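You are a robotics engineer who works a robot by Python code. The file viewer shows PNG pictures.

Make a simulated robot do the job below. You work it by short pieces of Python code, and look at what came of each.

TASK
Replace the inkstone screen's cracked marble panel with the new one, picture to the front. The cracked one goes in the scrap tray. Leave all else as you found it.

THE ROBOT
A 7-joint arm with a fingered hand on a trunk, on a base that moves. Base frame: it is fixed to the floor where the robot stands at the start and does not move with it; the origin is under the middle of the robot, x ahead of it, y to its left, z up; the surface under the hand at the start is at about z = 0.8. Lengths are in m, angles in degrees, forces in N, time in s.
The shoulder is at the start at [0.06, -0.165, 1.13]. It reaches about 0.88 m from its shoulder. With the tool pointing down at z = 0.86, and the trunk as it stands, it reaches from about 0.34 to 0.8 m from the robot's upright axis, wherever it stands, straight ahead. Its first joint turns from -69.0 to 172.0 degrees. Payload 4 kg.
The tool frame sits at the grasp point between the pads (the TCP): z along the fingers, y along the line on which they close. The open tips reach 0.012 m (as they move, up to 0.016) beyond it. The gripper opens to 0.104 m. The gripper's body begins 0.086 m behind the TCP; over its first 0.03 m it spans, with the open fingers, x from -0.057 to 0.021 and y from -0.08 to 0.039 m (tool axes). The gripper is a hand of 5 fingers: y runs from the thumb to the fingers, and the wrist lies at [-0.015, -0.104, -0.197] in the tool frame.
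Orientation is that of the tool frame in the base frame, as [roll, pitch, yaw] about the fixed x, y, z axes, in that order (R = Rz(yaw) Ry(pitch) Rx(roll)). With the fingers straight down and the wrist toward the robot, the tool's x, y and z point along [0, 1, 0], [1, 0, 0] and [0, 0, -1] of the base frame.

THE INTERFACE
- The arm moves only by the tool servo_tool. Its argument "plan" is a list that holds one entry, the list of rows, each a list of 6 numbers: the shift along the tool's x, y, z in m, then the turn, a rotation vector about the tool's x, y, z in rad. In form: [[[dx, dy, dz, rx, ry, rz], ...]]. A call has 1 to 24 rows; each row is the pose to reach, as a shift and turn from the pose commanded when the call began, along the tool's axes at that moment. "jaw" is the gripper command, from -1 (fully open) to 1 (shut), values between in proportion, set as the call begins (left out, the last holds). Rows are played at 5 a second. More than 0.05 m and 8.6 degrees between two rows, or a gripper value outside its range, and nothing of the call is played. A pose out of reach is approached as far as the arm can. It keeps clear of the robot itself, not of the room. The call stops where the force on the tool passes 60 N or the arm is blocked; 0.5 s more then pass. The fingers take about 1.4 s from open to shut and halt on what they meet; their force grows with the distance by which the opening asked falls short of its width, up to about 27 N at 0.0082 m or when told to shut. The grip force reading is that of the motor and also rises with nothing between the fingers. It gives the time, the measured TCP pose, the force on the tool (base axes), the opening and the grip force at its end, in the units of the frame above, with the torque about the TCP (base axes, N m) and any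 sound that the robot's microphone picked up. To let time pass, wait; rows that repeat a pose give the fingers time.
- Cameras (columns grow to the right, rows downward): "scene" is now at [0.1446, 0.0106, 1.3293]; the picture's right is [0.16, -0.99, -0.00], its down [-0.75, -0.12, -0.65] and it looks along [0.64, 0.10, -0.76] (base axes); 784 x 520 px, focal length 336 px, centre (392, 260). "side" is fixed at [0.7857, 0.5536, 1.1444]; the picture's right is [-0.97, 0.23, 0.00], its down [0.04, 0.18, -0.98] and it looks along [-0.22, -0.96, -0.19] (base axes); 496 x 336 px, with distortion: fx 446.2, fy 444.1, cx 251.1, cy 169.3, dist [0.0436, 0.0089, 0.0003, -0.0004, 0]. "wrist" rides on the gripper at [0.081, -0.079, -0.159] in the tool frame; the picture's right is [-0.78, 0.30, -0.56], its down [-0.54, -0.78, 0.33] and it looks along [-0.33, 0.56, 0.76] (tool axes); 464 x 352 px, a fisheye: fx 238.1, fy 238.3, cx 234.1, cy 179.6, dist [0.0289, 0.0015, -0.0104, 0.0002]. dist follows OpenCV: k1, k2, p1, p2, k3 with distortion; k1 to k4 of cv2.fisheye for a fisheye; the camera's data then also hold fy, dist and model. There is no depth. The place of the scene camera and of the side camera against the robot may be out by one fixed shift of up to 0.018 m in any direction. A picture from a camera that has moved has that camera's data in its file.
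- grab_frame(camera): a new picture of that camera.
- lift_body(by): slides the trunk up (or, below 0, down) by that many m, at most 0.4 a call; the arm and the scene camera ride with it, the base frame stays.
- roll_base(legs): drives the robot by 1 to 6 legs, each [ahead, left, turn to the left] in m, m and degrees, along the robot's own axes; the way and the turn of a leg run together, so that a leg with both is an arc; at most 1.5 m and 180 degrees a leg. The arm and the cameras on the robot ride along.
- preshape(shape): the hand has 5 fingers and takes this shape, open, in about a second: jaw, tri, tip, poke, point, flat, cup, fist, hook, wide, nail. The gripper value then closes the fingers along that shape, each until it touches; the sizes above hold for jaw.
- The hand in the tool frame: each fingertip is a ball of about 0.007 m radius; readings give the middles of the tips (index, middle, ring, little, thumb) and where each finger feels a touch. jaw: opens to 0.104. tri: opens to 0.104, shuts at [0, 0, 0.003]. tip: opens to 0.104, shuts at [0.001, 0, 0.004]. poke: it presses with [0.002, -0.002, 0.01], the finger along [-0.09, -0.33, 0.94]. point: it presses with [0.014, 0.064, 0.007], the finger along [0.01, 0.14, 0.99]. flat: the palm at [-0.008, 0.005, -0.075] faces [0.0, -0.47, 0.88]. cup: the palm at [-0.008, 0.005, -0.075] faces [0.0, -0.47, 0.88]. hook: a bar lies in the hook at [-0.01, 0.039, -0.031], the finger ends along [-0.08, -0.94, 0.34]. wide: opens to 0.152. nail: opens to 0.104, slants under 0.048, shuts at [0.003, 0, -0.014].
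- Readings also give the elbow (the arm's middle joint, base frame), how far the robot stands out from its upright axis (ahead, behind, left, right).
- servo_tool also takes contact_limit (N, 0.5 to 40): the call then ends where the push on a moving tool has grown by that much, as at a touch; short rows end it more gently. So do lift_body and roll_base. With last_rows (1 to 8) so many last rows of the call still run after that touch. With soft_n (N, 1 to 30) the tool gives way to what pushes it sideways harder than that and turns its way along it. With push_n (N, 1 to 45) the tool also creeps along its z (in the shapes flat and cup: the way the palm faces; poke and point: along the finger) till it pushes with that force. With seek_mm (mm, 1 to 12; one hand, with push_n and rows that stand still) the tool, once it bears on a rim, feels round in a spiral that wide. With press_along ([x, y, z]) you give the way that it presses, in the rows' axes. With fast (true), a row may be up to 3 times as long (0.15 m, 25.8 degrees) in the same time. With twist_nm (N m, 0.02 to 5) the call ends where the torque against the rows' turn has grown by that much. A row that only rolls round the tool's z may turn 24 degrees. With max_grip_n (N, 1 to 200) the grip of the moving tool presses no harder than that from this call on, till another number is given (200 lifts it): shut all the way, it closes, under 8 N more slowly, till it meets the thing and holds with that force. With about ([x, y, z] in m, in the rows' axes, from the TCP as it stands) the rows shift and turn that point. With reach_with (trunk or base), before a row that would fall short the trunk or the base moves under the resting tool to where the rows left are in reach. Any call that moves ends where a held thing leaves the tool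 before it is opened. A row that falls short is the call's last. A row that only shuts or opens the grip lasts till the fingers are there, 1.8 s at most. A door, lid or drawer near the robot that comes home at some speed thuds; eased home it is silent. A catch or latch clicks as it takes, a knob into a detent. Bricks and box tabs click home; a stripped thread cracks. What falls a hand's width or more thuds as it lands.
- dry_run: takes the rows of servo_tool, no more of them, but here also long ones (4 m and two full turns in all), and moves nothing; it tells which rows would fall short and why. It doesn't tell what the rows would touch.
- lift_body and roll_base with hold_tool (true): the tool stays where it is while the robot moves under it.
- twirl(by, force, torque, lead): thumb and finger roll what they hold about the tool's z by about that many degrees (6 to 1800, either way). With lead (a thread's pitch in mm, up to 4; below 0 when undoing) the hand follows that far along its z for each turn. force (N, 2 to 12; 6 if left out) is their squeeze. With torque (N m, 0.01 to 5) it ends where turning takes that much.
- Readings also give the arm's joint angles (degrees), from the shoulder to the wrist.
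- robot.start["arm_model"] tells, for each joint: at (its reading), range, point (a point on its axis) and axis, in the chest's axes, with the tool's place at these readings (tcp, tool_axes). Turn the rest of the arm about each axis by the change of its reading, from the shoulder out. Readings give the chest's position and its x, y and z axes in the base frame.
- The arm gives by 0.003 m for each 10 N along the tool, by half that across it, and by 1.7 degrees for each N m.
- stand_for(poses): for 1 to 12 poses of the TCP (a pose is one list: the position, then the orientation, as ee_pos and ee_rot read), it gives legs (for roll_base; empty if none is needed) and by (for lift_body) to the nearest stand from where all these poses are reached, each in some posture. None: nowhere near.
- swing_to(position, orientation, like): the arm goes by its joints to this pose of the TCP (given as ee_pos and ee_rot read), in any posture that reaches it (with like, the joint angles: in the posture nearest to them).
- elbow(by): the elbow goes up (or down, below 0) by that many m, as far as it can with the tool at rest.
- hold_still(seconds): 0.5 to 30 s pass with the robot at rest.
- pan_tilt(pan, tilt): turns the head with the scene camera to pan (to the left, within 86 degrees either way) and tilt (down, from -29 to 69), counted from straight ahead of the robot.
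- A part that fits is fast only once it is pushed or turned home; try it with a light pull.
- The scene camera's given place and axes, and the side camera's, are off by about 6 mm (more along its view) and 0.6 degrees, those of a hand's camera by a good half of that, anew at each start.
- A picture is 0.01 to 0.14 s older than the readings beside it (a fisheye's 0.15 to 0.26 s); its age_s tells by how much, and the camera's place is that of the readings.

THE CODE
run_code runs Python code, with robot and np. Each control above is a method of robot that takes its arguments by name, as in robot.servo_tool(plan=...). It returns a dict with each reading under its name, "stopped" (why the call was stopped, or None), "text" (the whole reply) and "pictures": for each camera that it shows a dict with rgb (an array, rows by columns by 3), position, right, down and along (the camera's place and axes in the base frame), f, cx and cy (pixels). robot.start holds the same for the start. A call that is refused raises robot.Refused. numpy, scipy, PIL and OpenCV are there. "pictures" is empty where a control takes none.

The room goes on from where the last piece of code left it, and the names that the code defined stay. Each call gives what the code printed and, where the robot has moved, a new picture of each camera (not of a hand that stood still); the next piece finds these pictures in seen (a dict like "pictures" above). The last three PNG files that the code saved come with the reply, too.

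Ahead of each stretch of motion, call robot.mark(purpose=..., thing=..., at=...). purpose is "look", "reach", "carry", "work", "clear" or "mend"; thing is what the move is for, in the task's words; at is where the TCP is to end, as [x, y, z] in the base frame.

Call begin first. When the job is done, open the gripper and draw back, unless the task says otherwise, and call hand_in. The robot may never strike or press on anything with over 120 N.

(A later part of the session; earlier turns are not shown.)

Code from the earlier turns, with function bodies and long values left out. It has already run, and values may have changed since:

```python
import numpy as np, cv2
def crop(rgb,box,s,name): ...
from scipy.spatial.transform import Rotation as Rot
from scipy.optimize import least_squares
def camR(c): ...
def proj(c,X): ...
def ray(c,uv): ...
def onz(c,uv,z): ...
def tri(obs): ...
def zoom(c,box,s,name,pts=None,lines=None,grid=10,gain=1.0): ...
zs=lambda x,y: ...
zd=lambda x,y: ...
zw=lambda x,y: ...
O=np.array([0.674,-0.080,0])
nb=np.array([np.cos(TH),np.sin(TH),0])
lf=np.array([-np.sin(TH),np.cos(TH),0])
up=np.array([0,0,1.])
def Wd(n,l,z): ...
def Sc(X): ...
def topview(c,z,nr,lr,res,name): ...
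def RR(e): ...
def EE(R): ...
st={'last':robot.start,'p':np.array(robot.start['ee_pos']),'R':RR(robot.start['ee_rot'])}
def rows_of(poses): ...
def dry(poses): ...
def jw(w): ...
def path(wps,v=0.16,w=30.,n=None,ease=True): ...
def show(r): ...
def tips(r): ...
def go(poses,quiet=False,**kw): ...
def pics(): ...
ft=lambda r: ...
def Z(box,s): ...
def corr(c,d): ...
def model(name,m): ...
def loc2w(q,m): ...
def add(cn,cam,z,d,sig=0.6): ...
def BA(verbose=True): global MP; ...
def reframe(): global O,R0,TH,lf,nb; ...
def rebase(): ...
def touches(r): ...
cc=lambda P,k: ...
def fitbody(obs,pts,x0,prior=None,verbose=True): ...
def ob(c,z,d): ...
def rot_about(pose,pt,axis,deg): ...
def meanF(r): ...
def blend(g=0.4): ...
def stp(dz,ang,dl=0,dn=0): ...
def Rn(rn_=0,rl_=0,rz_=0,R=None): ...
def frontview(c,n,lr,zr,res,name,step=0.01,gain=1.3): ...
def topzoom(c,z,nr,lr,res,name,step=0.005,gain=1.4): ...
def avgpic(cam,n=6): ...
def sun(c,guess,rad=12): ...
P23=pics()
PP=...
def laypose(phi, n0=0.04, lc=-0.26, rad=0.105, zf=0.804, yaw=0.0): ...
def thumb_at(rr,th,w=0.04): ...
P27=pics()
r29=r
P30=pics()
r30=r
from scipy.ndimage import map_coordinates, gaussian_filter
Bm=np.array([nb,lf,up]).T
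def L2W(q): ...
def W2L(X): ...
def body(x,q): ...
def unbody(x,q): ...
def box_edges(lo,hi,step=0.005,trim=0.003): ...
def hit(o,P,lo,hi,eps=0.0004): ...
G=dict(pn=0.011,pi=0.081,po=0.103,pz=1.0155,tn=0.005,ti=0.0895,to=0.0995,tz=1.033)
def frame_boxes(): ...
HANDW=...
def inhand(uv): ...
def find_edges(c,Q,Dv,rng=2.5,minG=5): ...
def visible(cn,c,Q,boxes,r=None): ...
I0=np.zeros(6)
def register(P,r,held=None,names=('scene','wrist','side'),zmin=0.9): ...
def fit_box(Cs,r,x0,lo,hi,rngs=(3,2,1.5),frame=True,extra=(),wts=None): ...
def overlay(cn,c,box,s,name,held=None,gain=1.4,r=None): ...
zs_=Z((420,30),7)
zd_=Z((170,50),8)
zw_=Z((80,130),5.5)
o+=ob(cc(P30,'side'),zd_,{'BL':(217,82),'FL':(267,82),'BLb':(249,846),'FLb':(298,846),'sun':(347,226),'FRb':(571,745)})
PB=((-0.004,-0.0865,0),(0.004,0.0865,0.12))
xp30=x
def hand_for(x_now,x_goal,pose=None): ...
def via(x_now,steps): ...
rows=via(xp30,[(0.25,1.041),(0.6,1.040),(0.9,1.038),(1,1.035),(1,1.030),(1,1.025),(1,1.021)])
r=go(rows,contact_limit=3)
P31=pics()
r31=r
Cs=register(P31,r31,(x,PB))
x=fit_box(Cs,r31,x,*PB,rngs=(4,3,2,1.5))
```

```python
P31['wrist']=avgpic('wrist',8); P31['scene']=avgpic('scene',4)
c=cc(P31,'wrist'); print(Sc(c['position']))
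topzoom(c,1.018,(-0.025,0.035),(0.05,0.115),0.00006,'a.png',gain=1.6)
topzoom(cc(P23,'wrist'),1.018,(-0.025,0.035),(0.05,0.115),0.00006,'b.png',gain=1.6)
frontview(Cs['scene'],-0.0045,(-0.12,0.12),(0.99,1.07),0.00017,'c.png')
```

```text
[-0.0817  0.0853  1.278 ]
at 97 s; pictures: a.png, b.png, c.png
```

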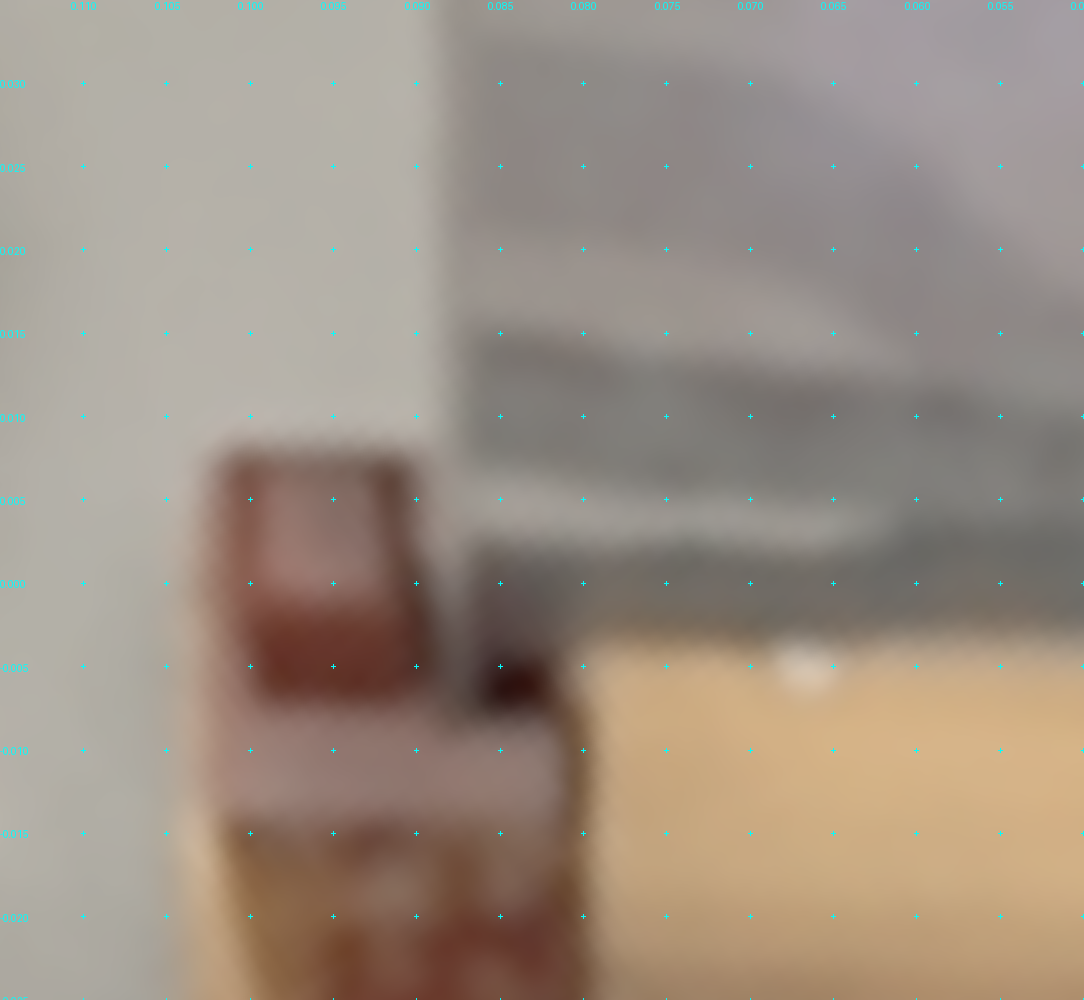

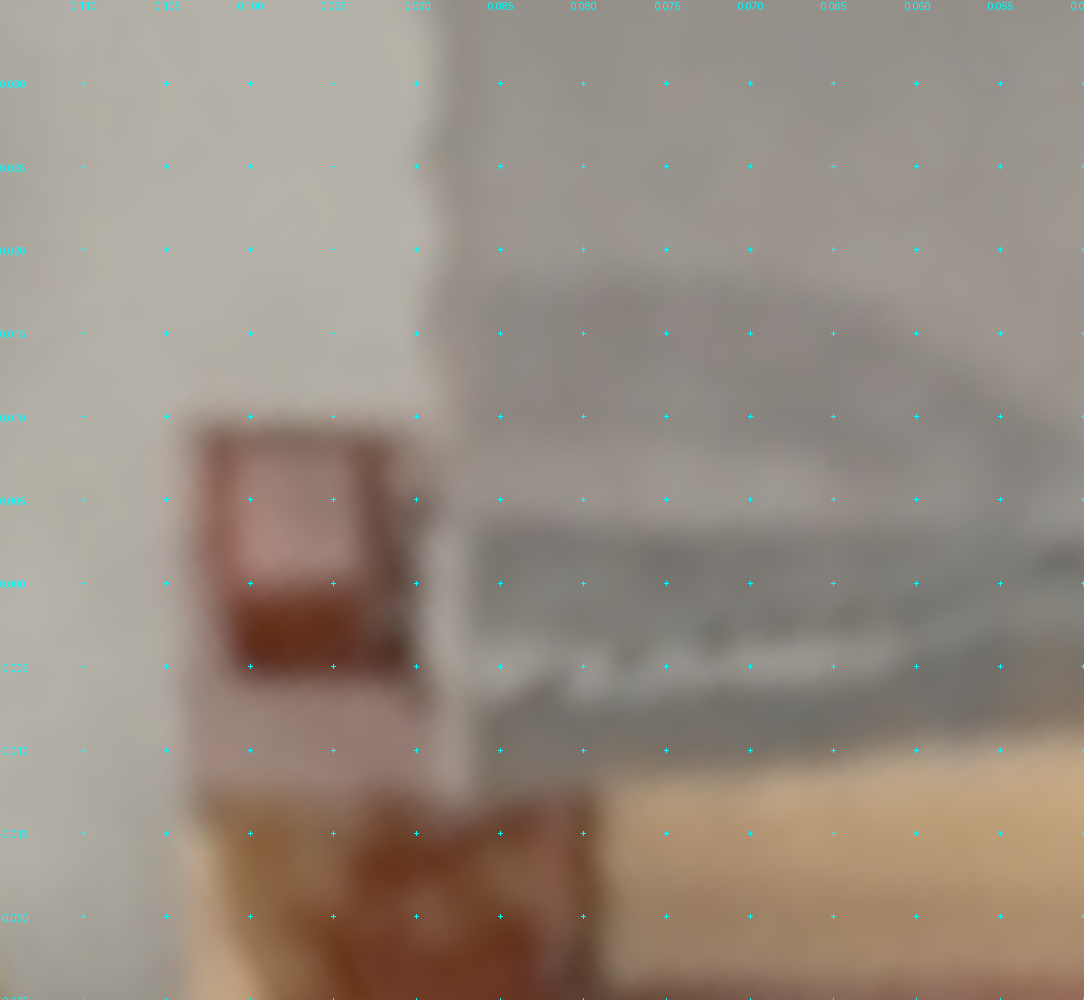

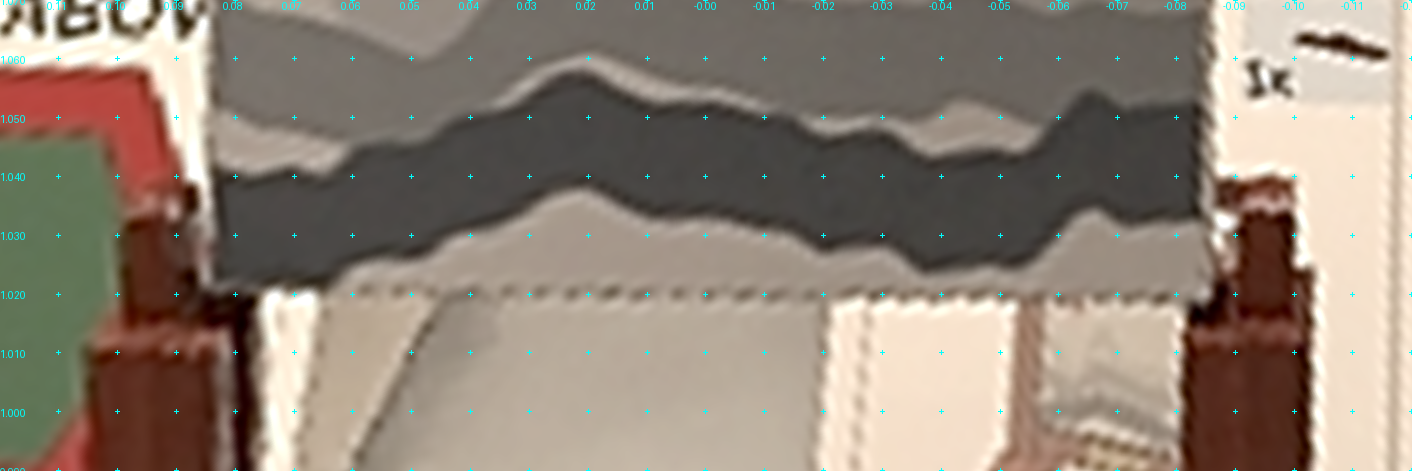

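```python
x=np.array([0.0002,0.0013,1.0197,0.0,0.5,-1.35])
rows=via(x,[(0.6,1.0195),(1,1.0185),(1,1.016),(1,1.013),(1,1.009),(1,1.004),(1,0.998),(1,0.990)])
robot.mark(purpose='work',thing='new marble panel',at=list(map(float,rows[-1][0]-up*0.139)))
r=go(rows,contact_limit=3)
P32=pics(); r32=r
zoom(cc(P32,'wrist'),(80,130,330,320),5.5,'a.png',gain=1.5)
zoom(cc(P32,'scene'),(425,65,595,205),7,'b.png',gain=1.4)
zoom(cc(P32,'side'),(180,80,260,200),9,'c.png',gain=1.4)
```

```text
t 98.6 stop stopped in row 6: the force on the tool changed by as much as was asked; the commanded pose now lies on the row's line, as far along as the tool got | nlz [0.0009 0.0019 1.123 ] cmd [0.0009 0.0019 1.123 ] | rot vs R0 (n,l,z) [-2.02 -1.8   5.47]
   F nlz [-0.92 -0.39 -3.7 ] T [ 0.012 -0.028  0.01 ] w 0.0014 gf 15.8
    {'touch': [[0.0078, 0.0032, 0.0036], [-0.0123, 0.0005, 0.0033], None, None, [-0.0013, -0.0057, 0.003]], 'joint angles': [102.8, 22.4, -76.1, 72.9, 59.1, -96.6, 60.5], "joints allow a turn about the tool's z of": [70.0, -100.0], 'stopped in row 6': "the force on the tool changed by as much as was asked; the commanded pose now lies on the row's line, as far along as the tool got"}
at 99 s; pictures: scene, wrist, side, a.png, b.png, c.png
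```

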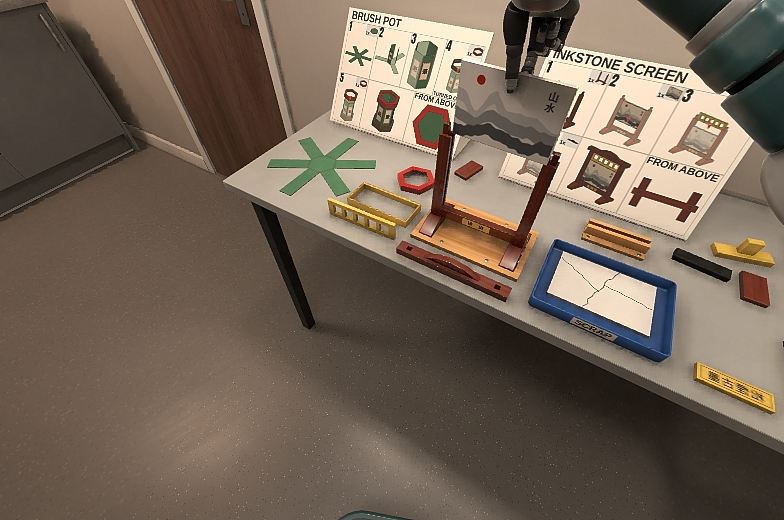

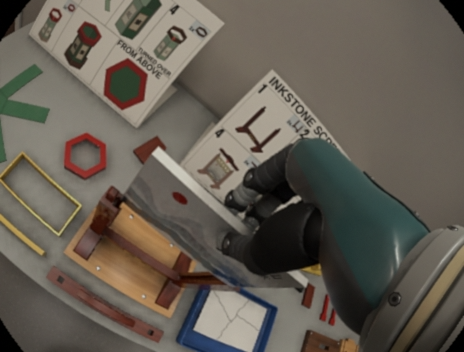

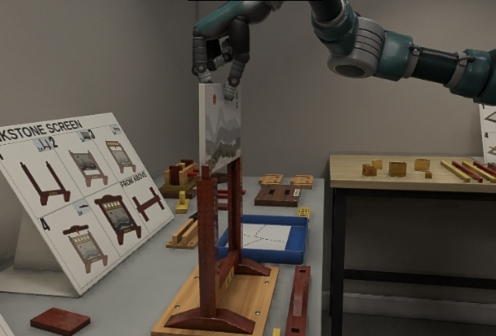

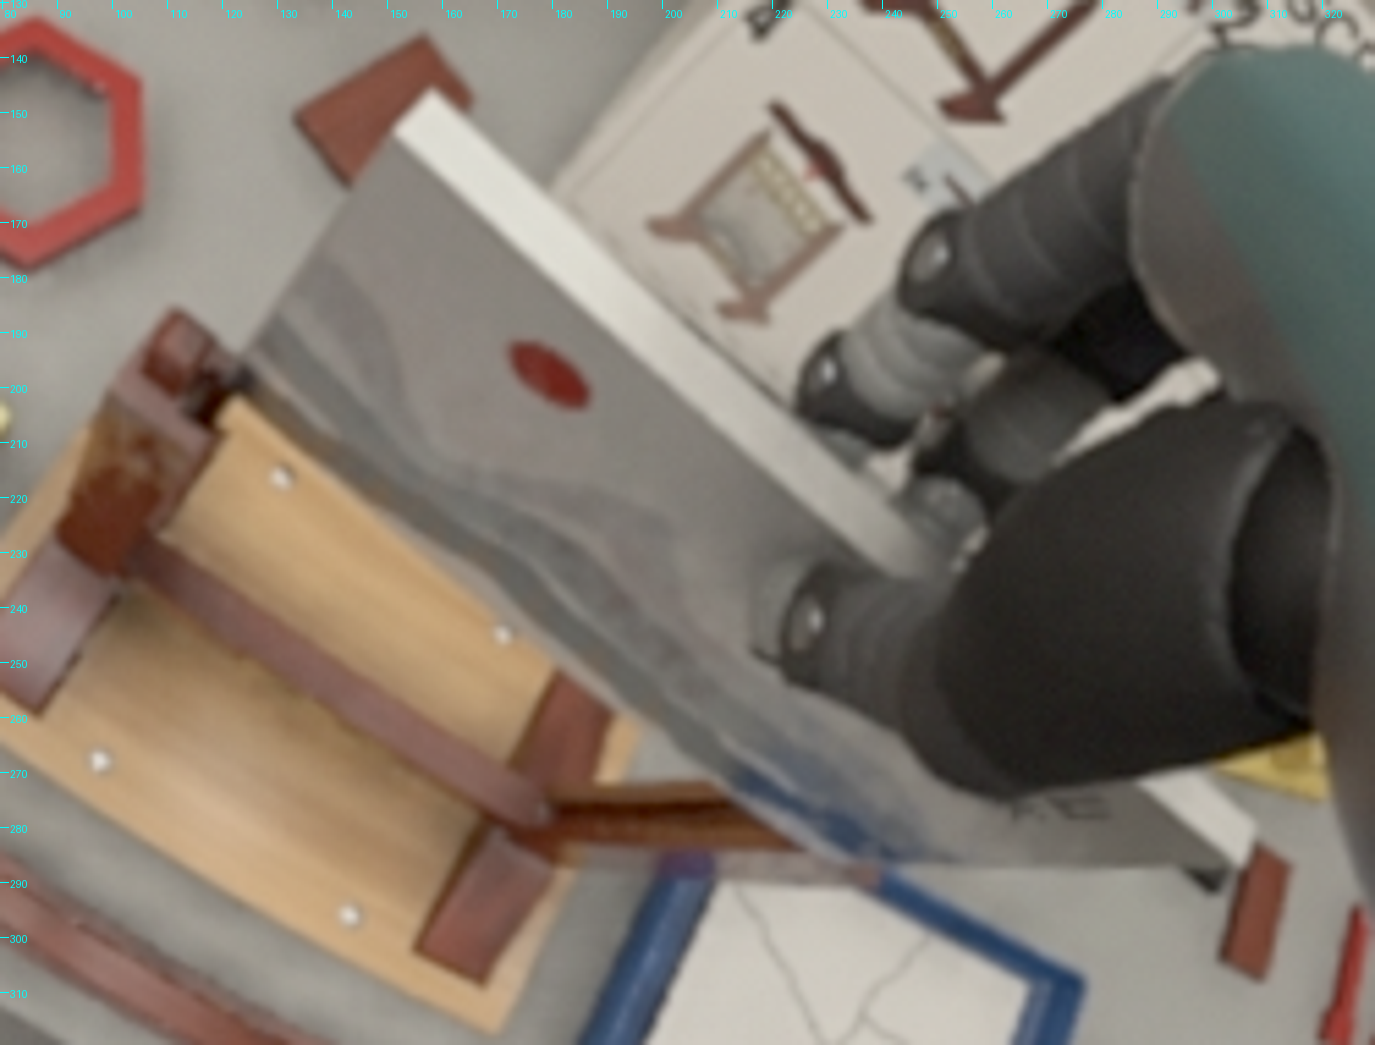

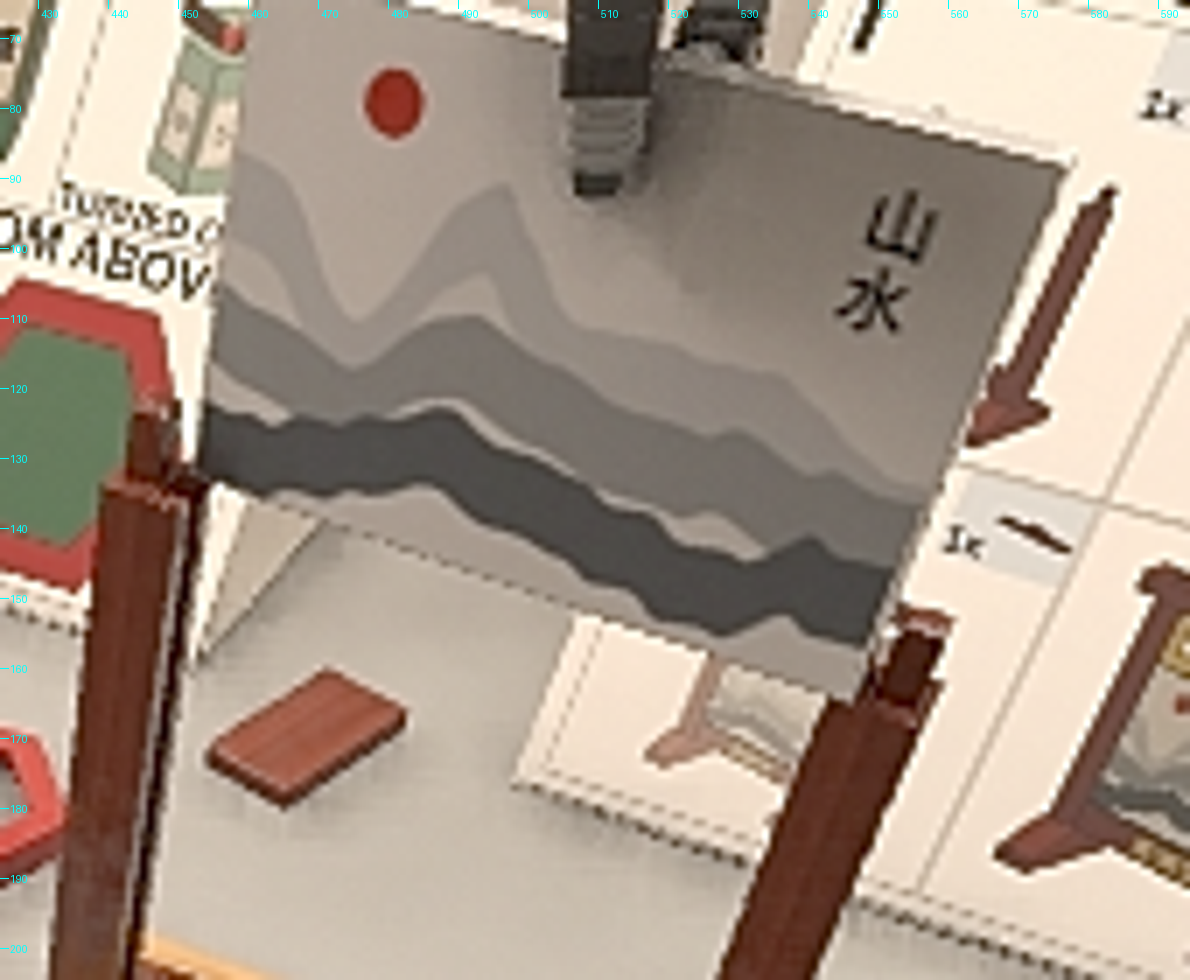

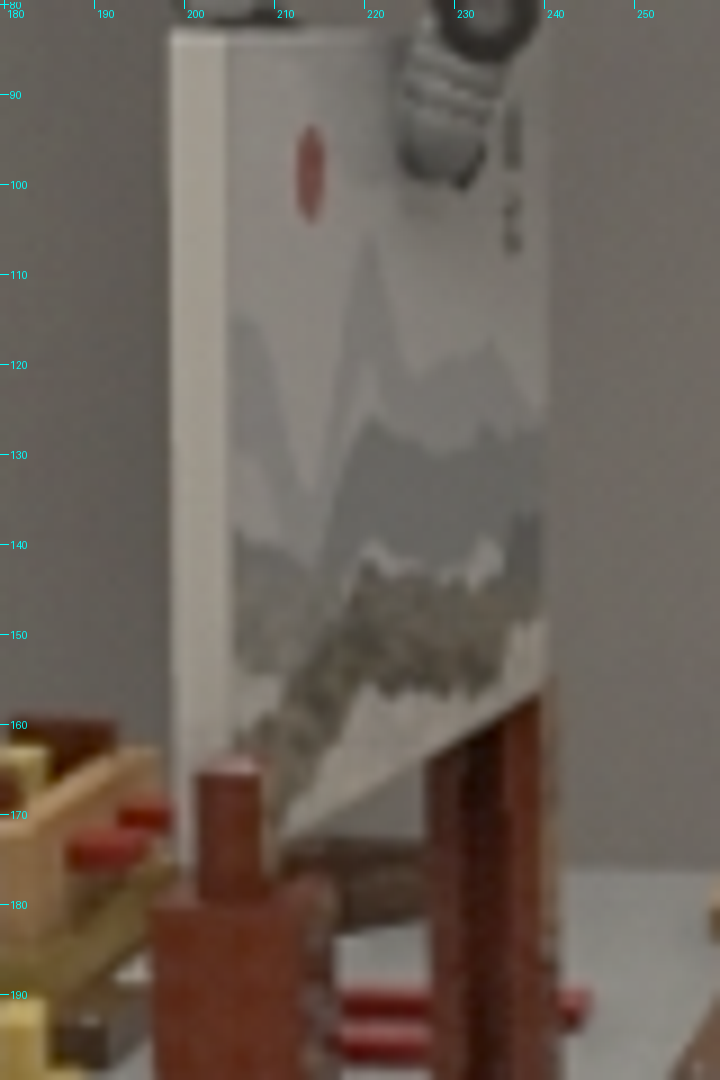

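```python
for rr_ in (r29,r30,r31,r32): print(rr_['fingertips'],rr_['gripper_width'],rr_['gripper_force'])
def register(P,r,held=None,names=('scene','wrist','side'),zmin=0.93):
    out={}; fb=frame_boxes(); E=np.vstack([box_edges(lo,hi,0.004,0.002) for lo,hi in fb]); E=E[E[:,2]>zmin]
    E=E[~((np.abs(E[:,2]-G['pz'])<1e-6)&(np.abs(np.abs(E[:,1])-G['pi'])<1e-6))]
    E=E[np.abs(E[:,2]-G['tz'])>1e-6]
    boxes=[(I0,b) for b in fb]+([held] if held else [])
    for cn in names:
        c0=cc(P,cn); d=np.zeros(6); sg={'side':np.r_[[1e-4]*3,[.002]*2,.0003],'wrist':np.r_[[.0008]*3,[.001]*3],'scene':np.r_[[.0005]*3,.003,.003,.001]}[cn]
        for rng in (3,1.8):
            c=corr(c0,d); v=visible(cn,c,E[:,:3],boxes,r); e=E[v]; ok,m,nr,w=find_edges(c,e[:,:3],e[:,3:],rng); X=L2W(e[ok,:3]); m,nr,w=m[ok],nr[ok],w[ok]
            rho=lambda e:np.sign(e)*np.sqrt(np.log1p(e*e))
            s=least_squares(lambda d:np.r_[rho(((proj(corr(c0,d),X)-m)*nr).sum(1)*w/0.5),2.5*d/sg],d,x_scale=1e-3); d=s.x
        out[cn]=corr(c0,d); out[cn]['shift']=proj(out[cn],Wd(0,0,1.015))[0]-proj(c0,Wd(0,0,1.015))[0]; out[cn]['d']=d
    return out
G.update(pn=0.0107,tn=0.0046)
PB=((-0.004,-0.086,0),(0.004,0.086,0.12))
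zs_=Z((425,65),7); zd_=Z((180,80),9); zw_=Z((80,130),5.5)
o=ob(cc(P32,'wrist'),zw_,{'FL':(391,129),'BL':(432,87),'FLb':(226,378),'FR':(1238,868),'BR':(1260,822)})
o+=ob(cc(P32,'scene'),zs_,{'FLb':(194,472),'FR':(1065,170),'FRb':(850,700)})
o+=ob(cc(P32,'side'),zd_,{'BL':(170,30),'FL':(226,30),'FRb':(550,680)})
x,f=fitbody(o,PP,[0,0,1.016,0,0,-4])
Cs=register(P32,r32,(x,PB)); print({k:(v['shift'],v['d']) for k,v in Cs.items()})
x=fit_box(Cs,r32,x,*PB); xp32=x
print(body(x,[(0,0.086,0),(0,-0.086,0)]))
overlay('wrist',Cs['wrist'],(80,130,330,320),5.5,'a.png',(x,PB),r=r32)
```

```text
[[0.0083, 0.0073, 0.0042], [-0.0066, 0.007, 0.005], [-0.0259, -0.0069, -0.0593], [-0.0361, -0.008, -0.0647], [0.0006, -0.0094, 0.003]] 0.0 16.5
[[0.0081, 0.0082, 0.0038], [-0.009, 0.006, 0.0039], [-0.0246, -0.0038, -0.0658], [-0.0368, -0.006, -0.0703], [0.0008, -0.0108, 0.0028]] 0.0001 16.0
[[0.0081, 0.0082, 0.0038], [-0.009, 0.006, 0.0039], [-0.0246, -0.0038, -0.0658], [-0.0368, -0.006, -0.0703], [0.0008, -0.0108, 0.0028]] 0.0002 16.5
[[0.0081, 0.0082, 0.0038], [-0.0133, 0.0044, 0.0027], [-0.0246, -0.0038, -0.0658], [-0.0368, -0.006, -0.0703], [-0.0004, -0.0111, 0.0044]] 0.0014 15.8
pose [ 0.0007  0.0001  1.0164 -0.2645 -2.0671 -4.7079] sd [0.0005 0.0003 0.0003 0.1536 0.2705 0.1572]
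[[0.2, -0.3], [-0.0, 0.2], [-0.1, -0.5], [1.5, -0.1], [-0.1, 0.7], [-1.4, 0.5], [-0.3, -0.7], [0.2, 0.9], [0.2, 0.1], [0.1, 0.4], [-0.7, 0.6]]
{'scene': (array([-0.259 , -0.6931]), array([-0.    ,  0.0002, -0.0003,  0.0018, -0.0007, -0.    ])), 'wrist': (array([-1.334 ,  0.3734]), array([ 0.0012, -0.0002,  0.0009, -0.0002, -0.0006,  0.    ])), 'side': (array([ 0.5017, -0.254 ]), array([-0.    ,  0.    , -0.    ,  0.0006,  0.0011, -0.    ]))}
pose [ 0.001  -0.001   1.0155 -0.0742 -1.5346 -4.7255] n [201, 137, 154] med err 0.286588886090499
[[ 0.0081  0.0847  1.0155]
 [-0.0061 -0.0867  1.0155]]
at 99 s; pictures: a.png
```

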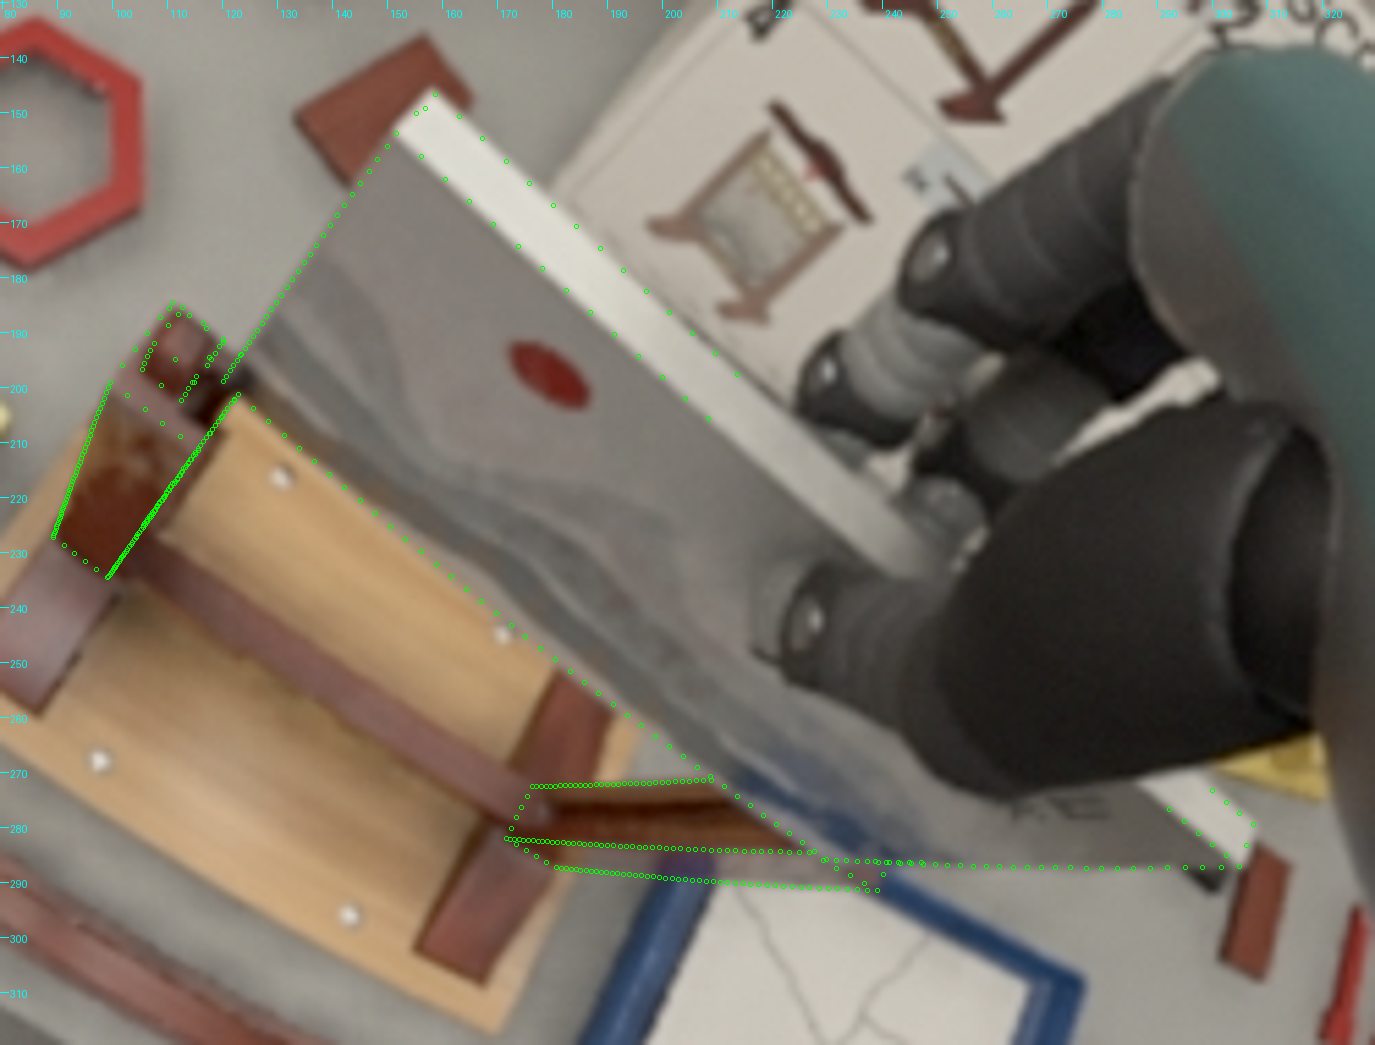

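```python
def measure(x0,box,r,show_=True,**kw):
    P=pics(); Cs=register(P,r,(np.array(x0,float),box)); x=fit_box(Cs,r,x0,*box,rngs=(4,3,2,1.5),**kw)
    Cs=register(P,r,(x,box)); x=fit_box(Cs,r,x,*box,rngs=(2,1.5),**kw)
    print('ends',body(x,[(0,box[1][1],0),(0,box[0][1],0)]).round(4).tolist())
    return P,Cs,x
x=xp32.copy(); x[1]=-0.0005; x[4]=-1.2
rows=via(x,[(0.1,1.0175),(0.5,1.0185),(0.85,1.0185),(1,1.018)])
robot.mark(purpose='mend',thing='new marble panel',at=list(map(float,rows[-1][0])))
r=go(rows); r33=r; print(r['fingertips'])
P33,Cs,xp33=measure([0,0,1.018,0,0,0],PB,r)
overlay('wrist',Cs['wrist'],(80,130,330,320),5.5,'a.png',(xp33,PB),r=r)
overlay('side',Cs['side'],(180,120,260,200),12,'c.png',(xp33,PB),r=r)
```

```text
t 99.8 stop None | nlz [0.0016 0.0003 1.1249] cmd [0.002  0.0024 1.1255] | rot vs R0 (n,l,z) [-1.84 -0.76 10.05]
   F nlz [-0.25  0.33 -4.1 ] T [ 0.012 -0.028 -0.01 ] w 0.0005 gf 16.5
    {'touch': [[0.0088, 0.0017, 0.004], [-0.0119, 0.0003, 0.0032], None, None, [-0.0027, -0.0074, 0.0042]], 'joint angles': [102.5, 23.2, -74.9, 72.5, 60.8, -94.8, 55.6], "joints allow a turn about the tool's z of": [70.0, -100.0]}
[[0.0096, 0.0074, 0.0037], [-0.0121, 0.0053, 0.0026], [-0.0246, -0.0038, -0.0658], [-0.0368, -0.006, -0.0703], [-0.0002, -0.0117, 0.0041]]
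pose [ 0.0037 -0.0007  1.0173  0.3511 -0.4896  1.7653] n [175, 113, 150] med err 0.29324365124777835
pose [ 0.0037 -0.0007  1.0173  0.3419 -0.478   1.7693] n [176, 112, 150] med err 0.28713007020167075
ends [[0.0011, 0.0853, 1.0178], [0.0064, -0.0866, 1.0168]]
at 100 s; pictures: scene, wrist, side, a.png, c.png
```

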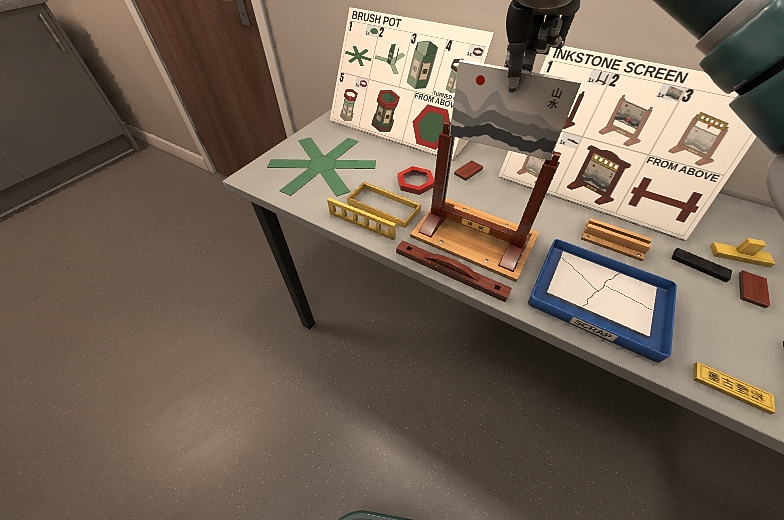

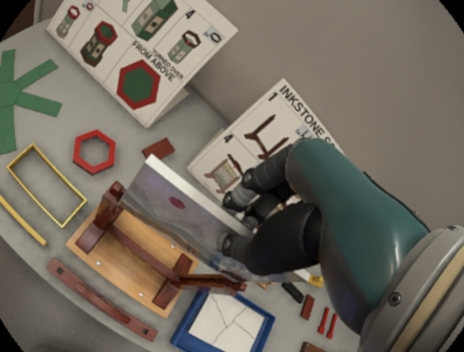

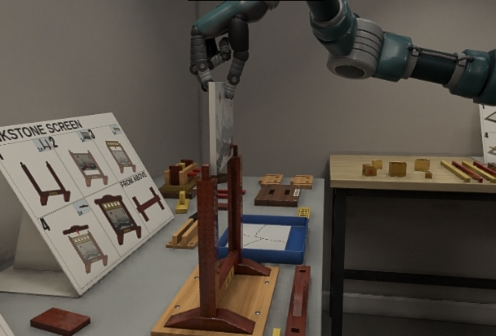

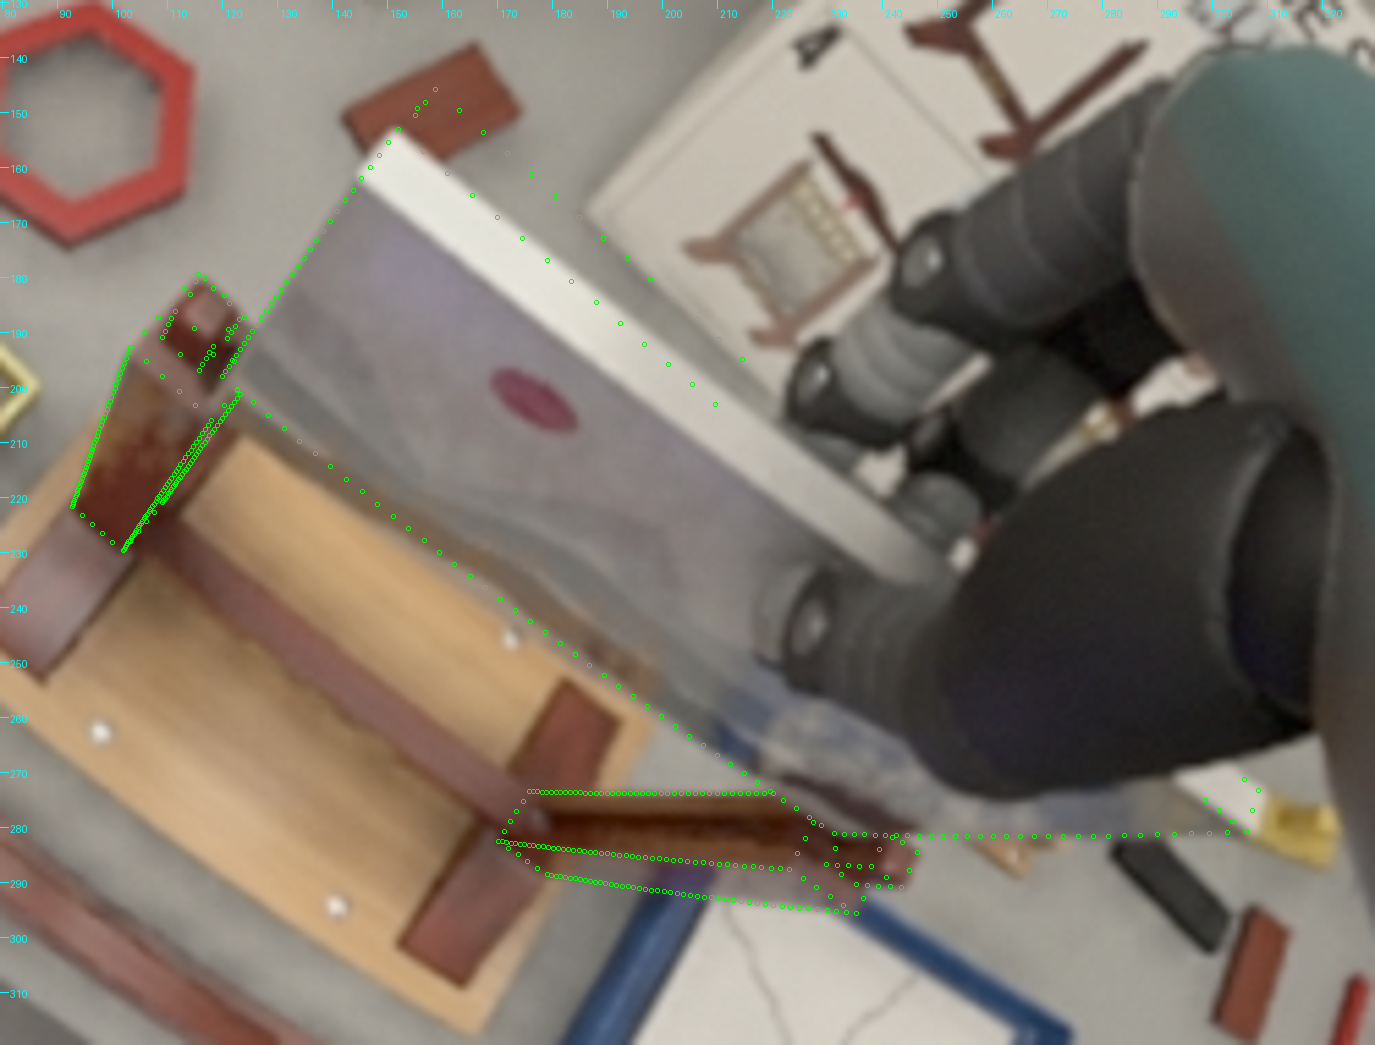

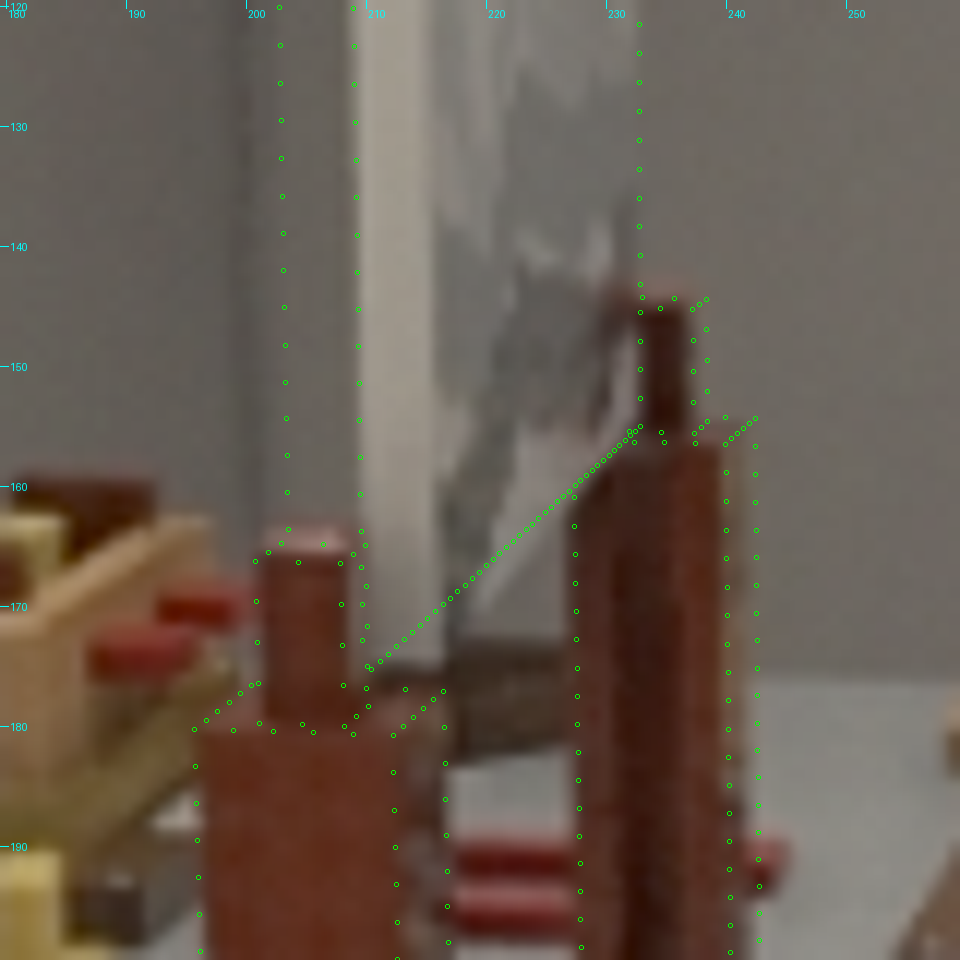

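```python
print(sun(P33['wrist'],(176,203)))
P33,Cs,xp33=measure([-0.0005,0,1.018,0,0,4.3],PB,r)
print(sun(P33['wrist'],(176,203)),[sun(Pk['wrist'],(177,202)) for Pk in (P30,P31,P32)])
overlay('wrist',Cs['wrist'],(80,130,330,320),5.5,'a.png',(xp33,PB),r=r)
overlay('side',Cs['side'],(180,120,260,200),12,'c.png',(xp33,PB),r=r)
zoom(P27['side'],(222,138,248,170),30,'b.png',gain=1.8)
```

```text
[176.7327 202.768 ]
pose [ 0.0007 -0.0013  1.0172  0.0707 -1.0773  4.3667] n [204, 158, 139] med err 0.21715070232011904
pose [ 0.0007 -0.0013  1.0173  0.0407 -1.066   4.3803] n [204, 159, 139] med err 0.20935758939336427
ends [[-0.0059, 0.0844, 1.0173], [0.0073, -0.0871, 1.0173]]
[176.7412 202.8179] [array([176.4613, 203.1537]), array([177.5754, 201.5979]), array([179.5088, 197.7662])]
at 100 s; pictures: a.png, c.png, b.png
```

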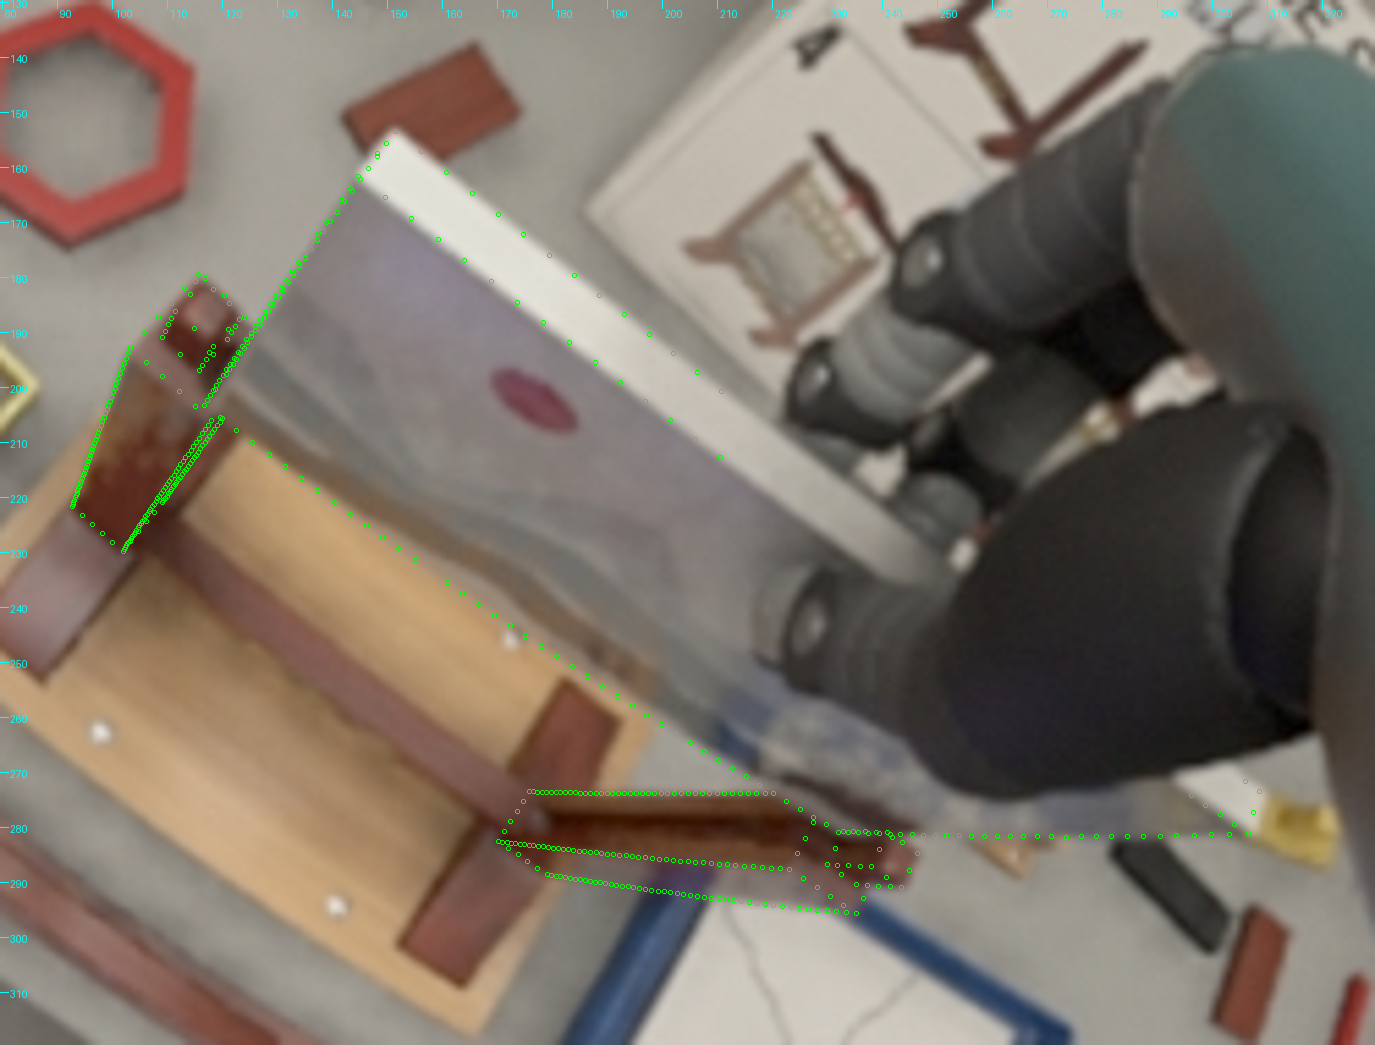

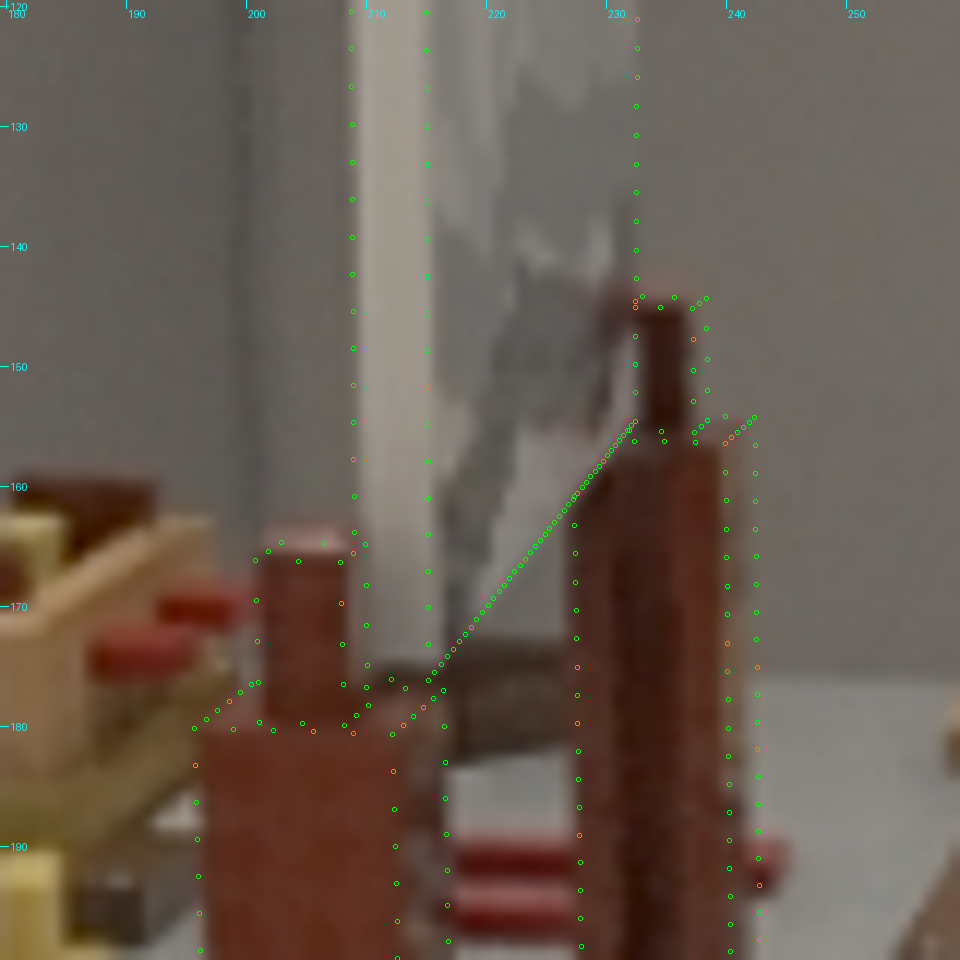

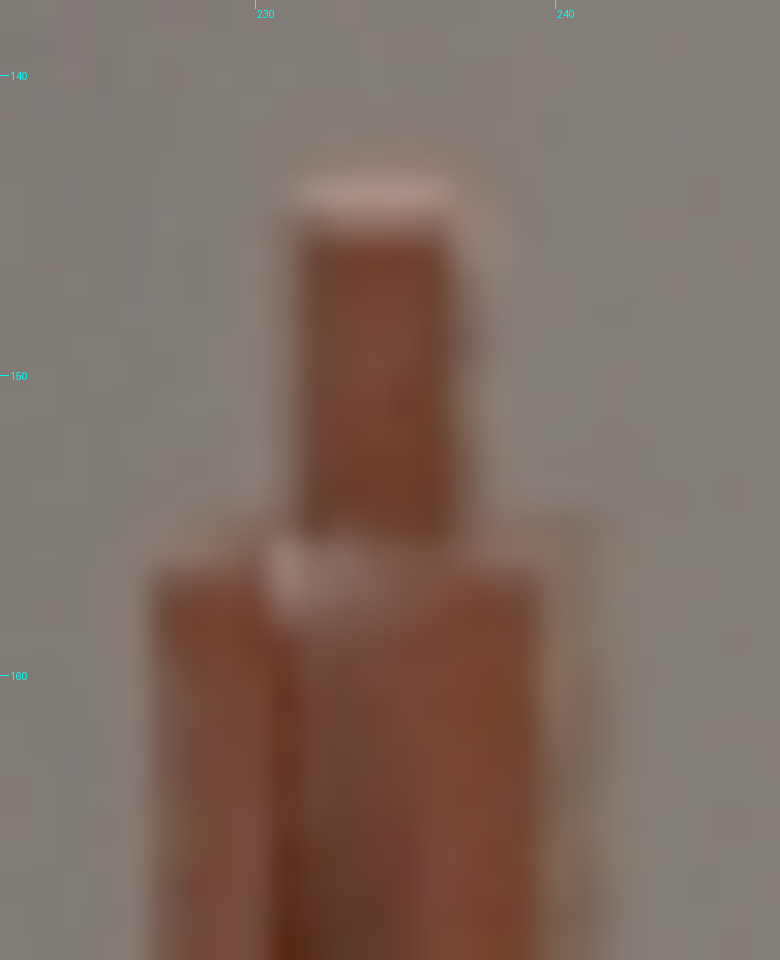

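```python
for i in range(4):
    h=robot.hold_still(seconds=0.5)
    c=robot.grab_frame(camera='wrist')['pictures']['wrist']
    print(h['t'],sun(c,(177,202)),h['gripper_force'],h['gripper_width'],[h['fingertips'][k] for k in (0,1,4)],h['mean force'])
```

```text
100.3 [176.8737 202.755 ] 16.3 0.0005 [[0.0096, 0.0074, 0.0037], [-0.0121, 0.0053, 0.0026], [-0.0002, -0.0117, 0.0041]] [0.12, -0.1, -4.41]
100.8 [176.5444 204.2738] 16.0 0.0 [[0.007, 0.0066, 0.0036], [-0.0068, 0.0061, 0.0041], [-0.0019, -0.011, 0.004]] [0.1, 0.31, -3.93]
101.3 [183.1912 207.5968] 15.7 0.0 [[0.0081, 0.0049, 0.0029], [-0.006, 0.0068, 0.0047], [-0.0043, -0.011, 0.003]] [0.02, -0.04, -4.32]
101.8 [170.8612 213.8797] 15.8 0.0003 [[0.0089, 0.0063, 0.0041], [-0.0119, 0.0068, 0.004], [-0.0043, -0.011, 0.003]] [-0.25, -0.2, -4.55]
at 102 s; pictures: scene, wrist, side
```

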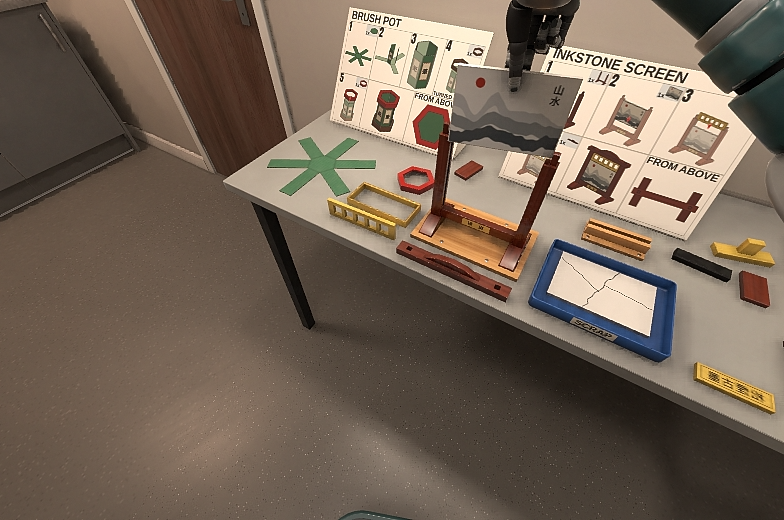

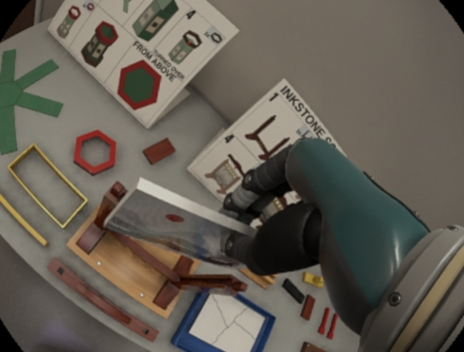

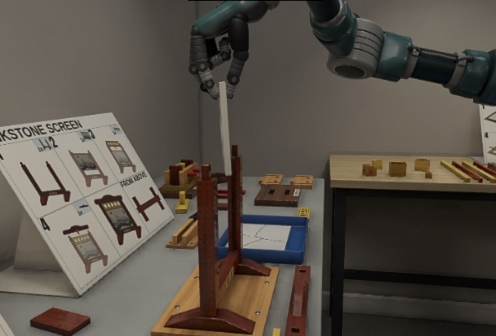

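```python
st['last']=h
P34=pics(); r34=h
zoom(cc(P34,'wrist'),(80,130,330,320),5.5,'a.png',gain=1.5)
zoom(cc(P34,'scene'),(425,50,595,190),7,'b.png',gain=1.4)
zoom(cc(P34,'side'),(180,70,260,190),9,'c.png',gain=1.4)
```

```text
at 102 s; pictures: a.png, b.png, c.png
```

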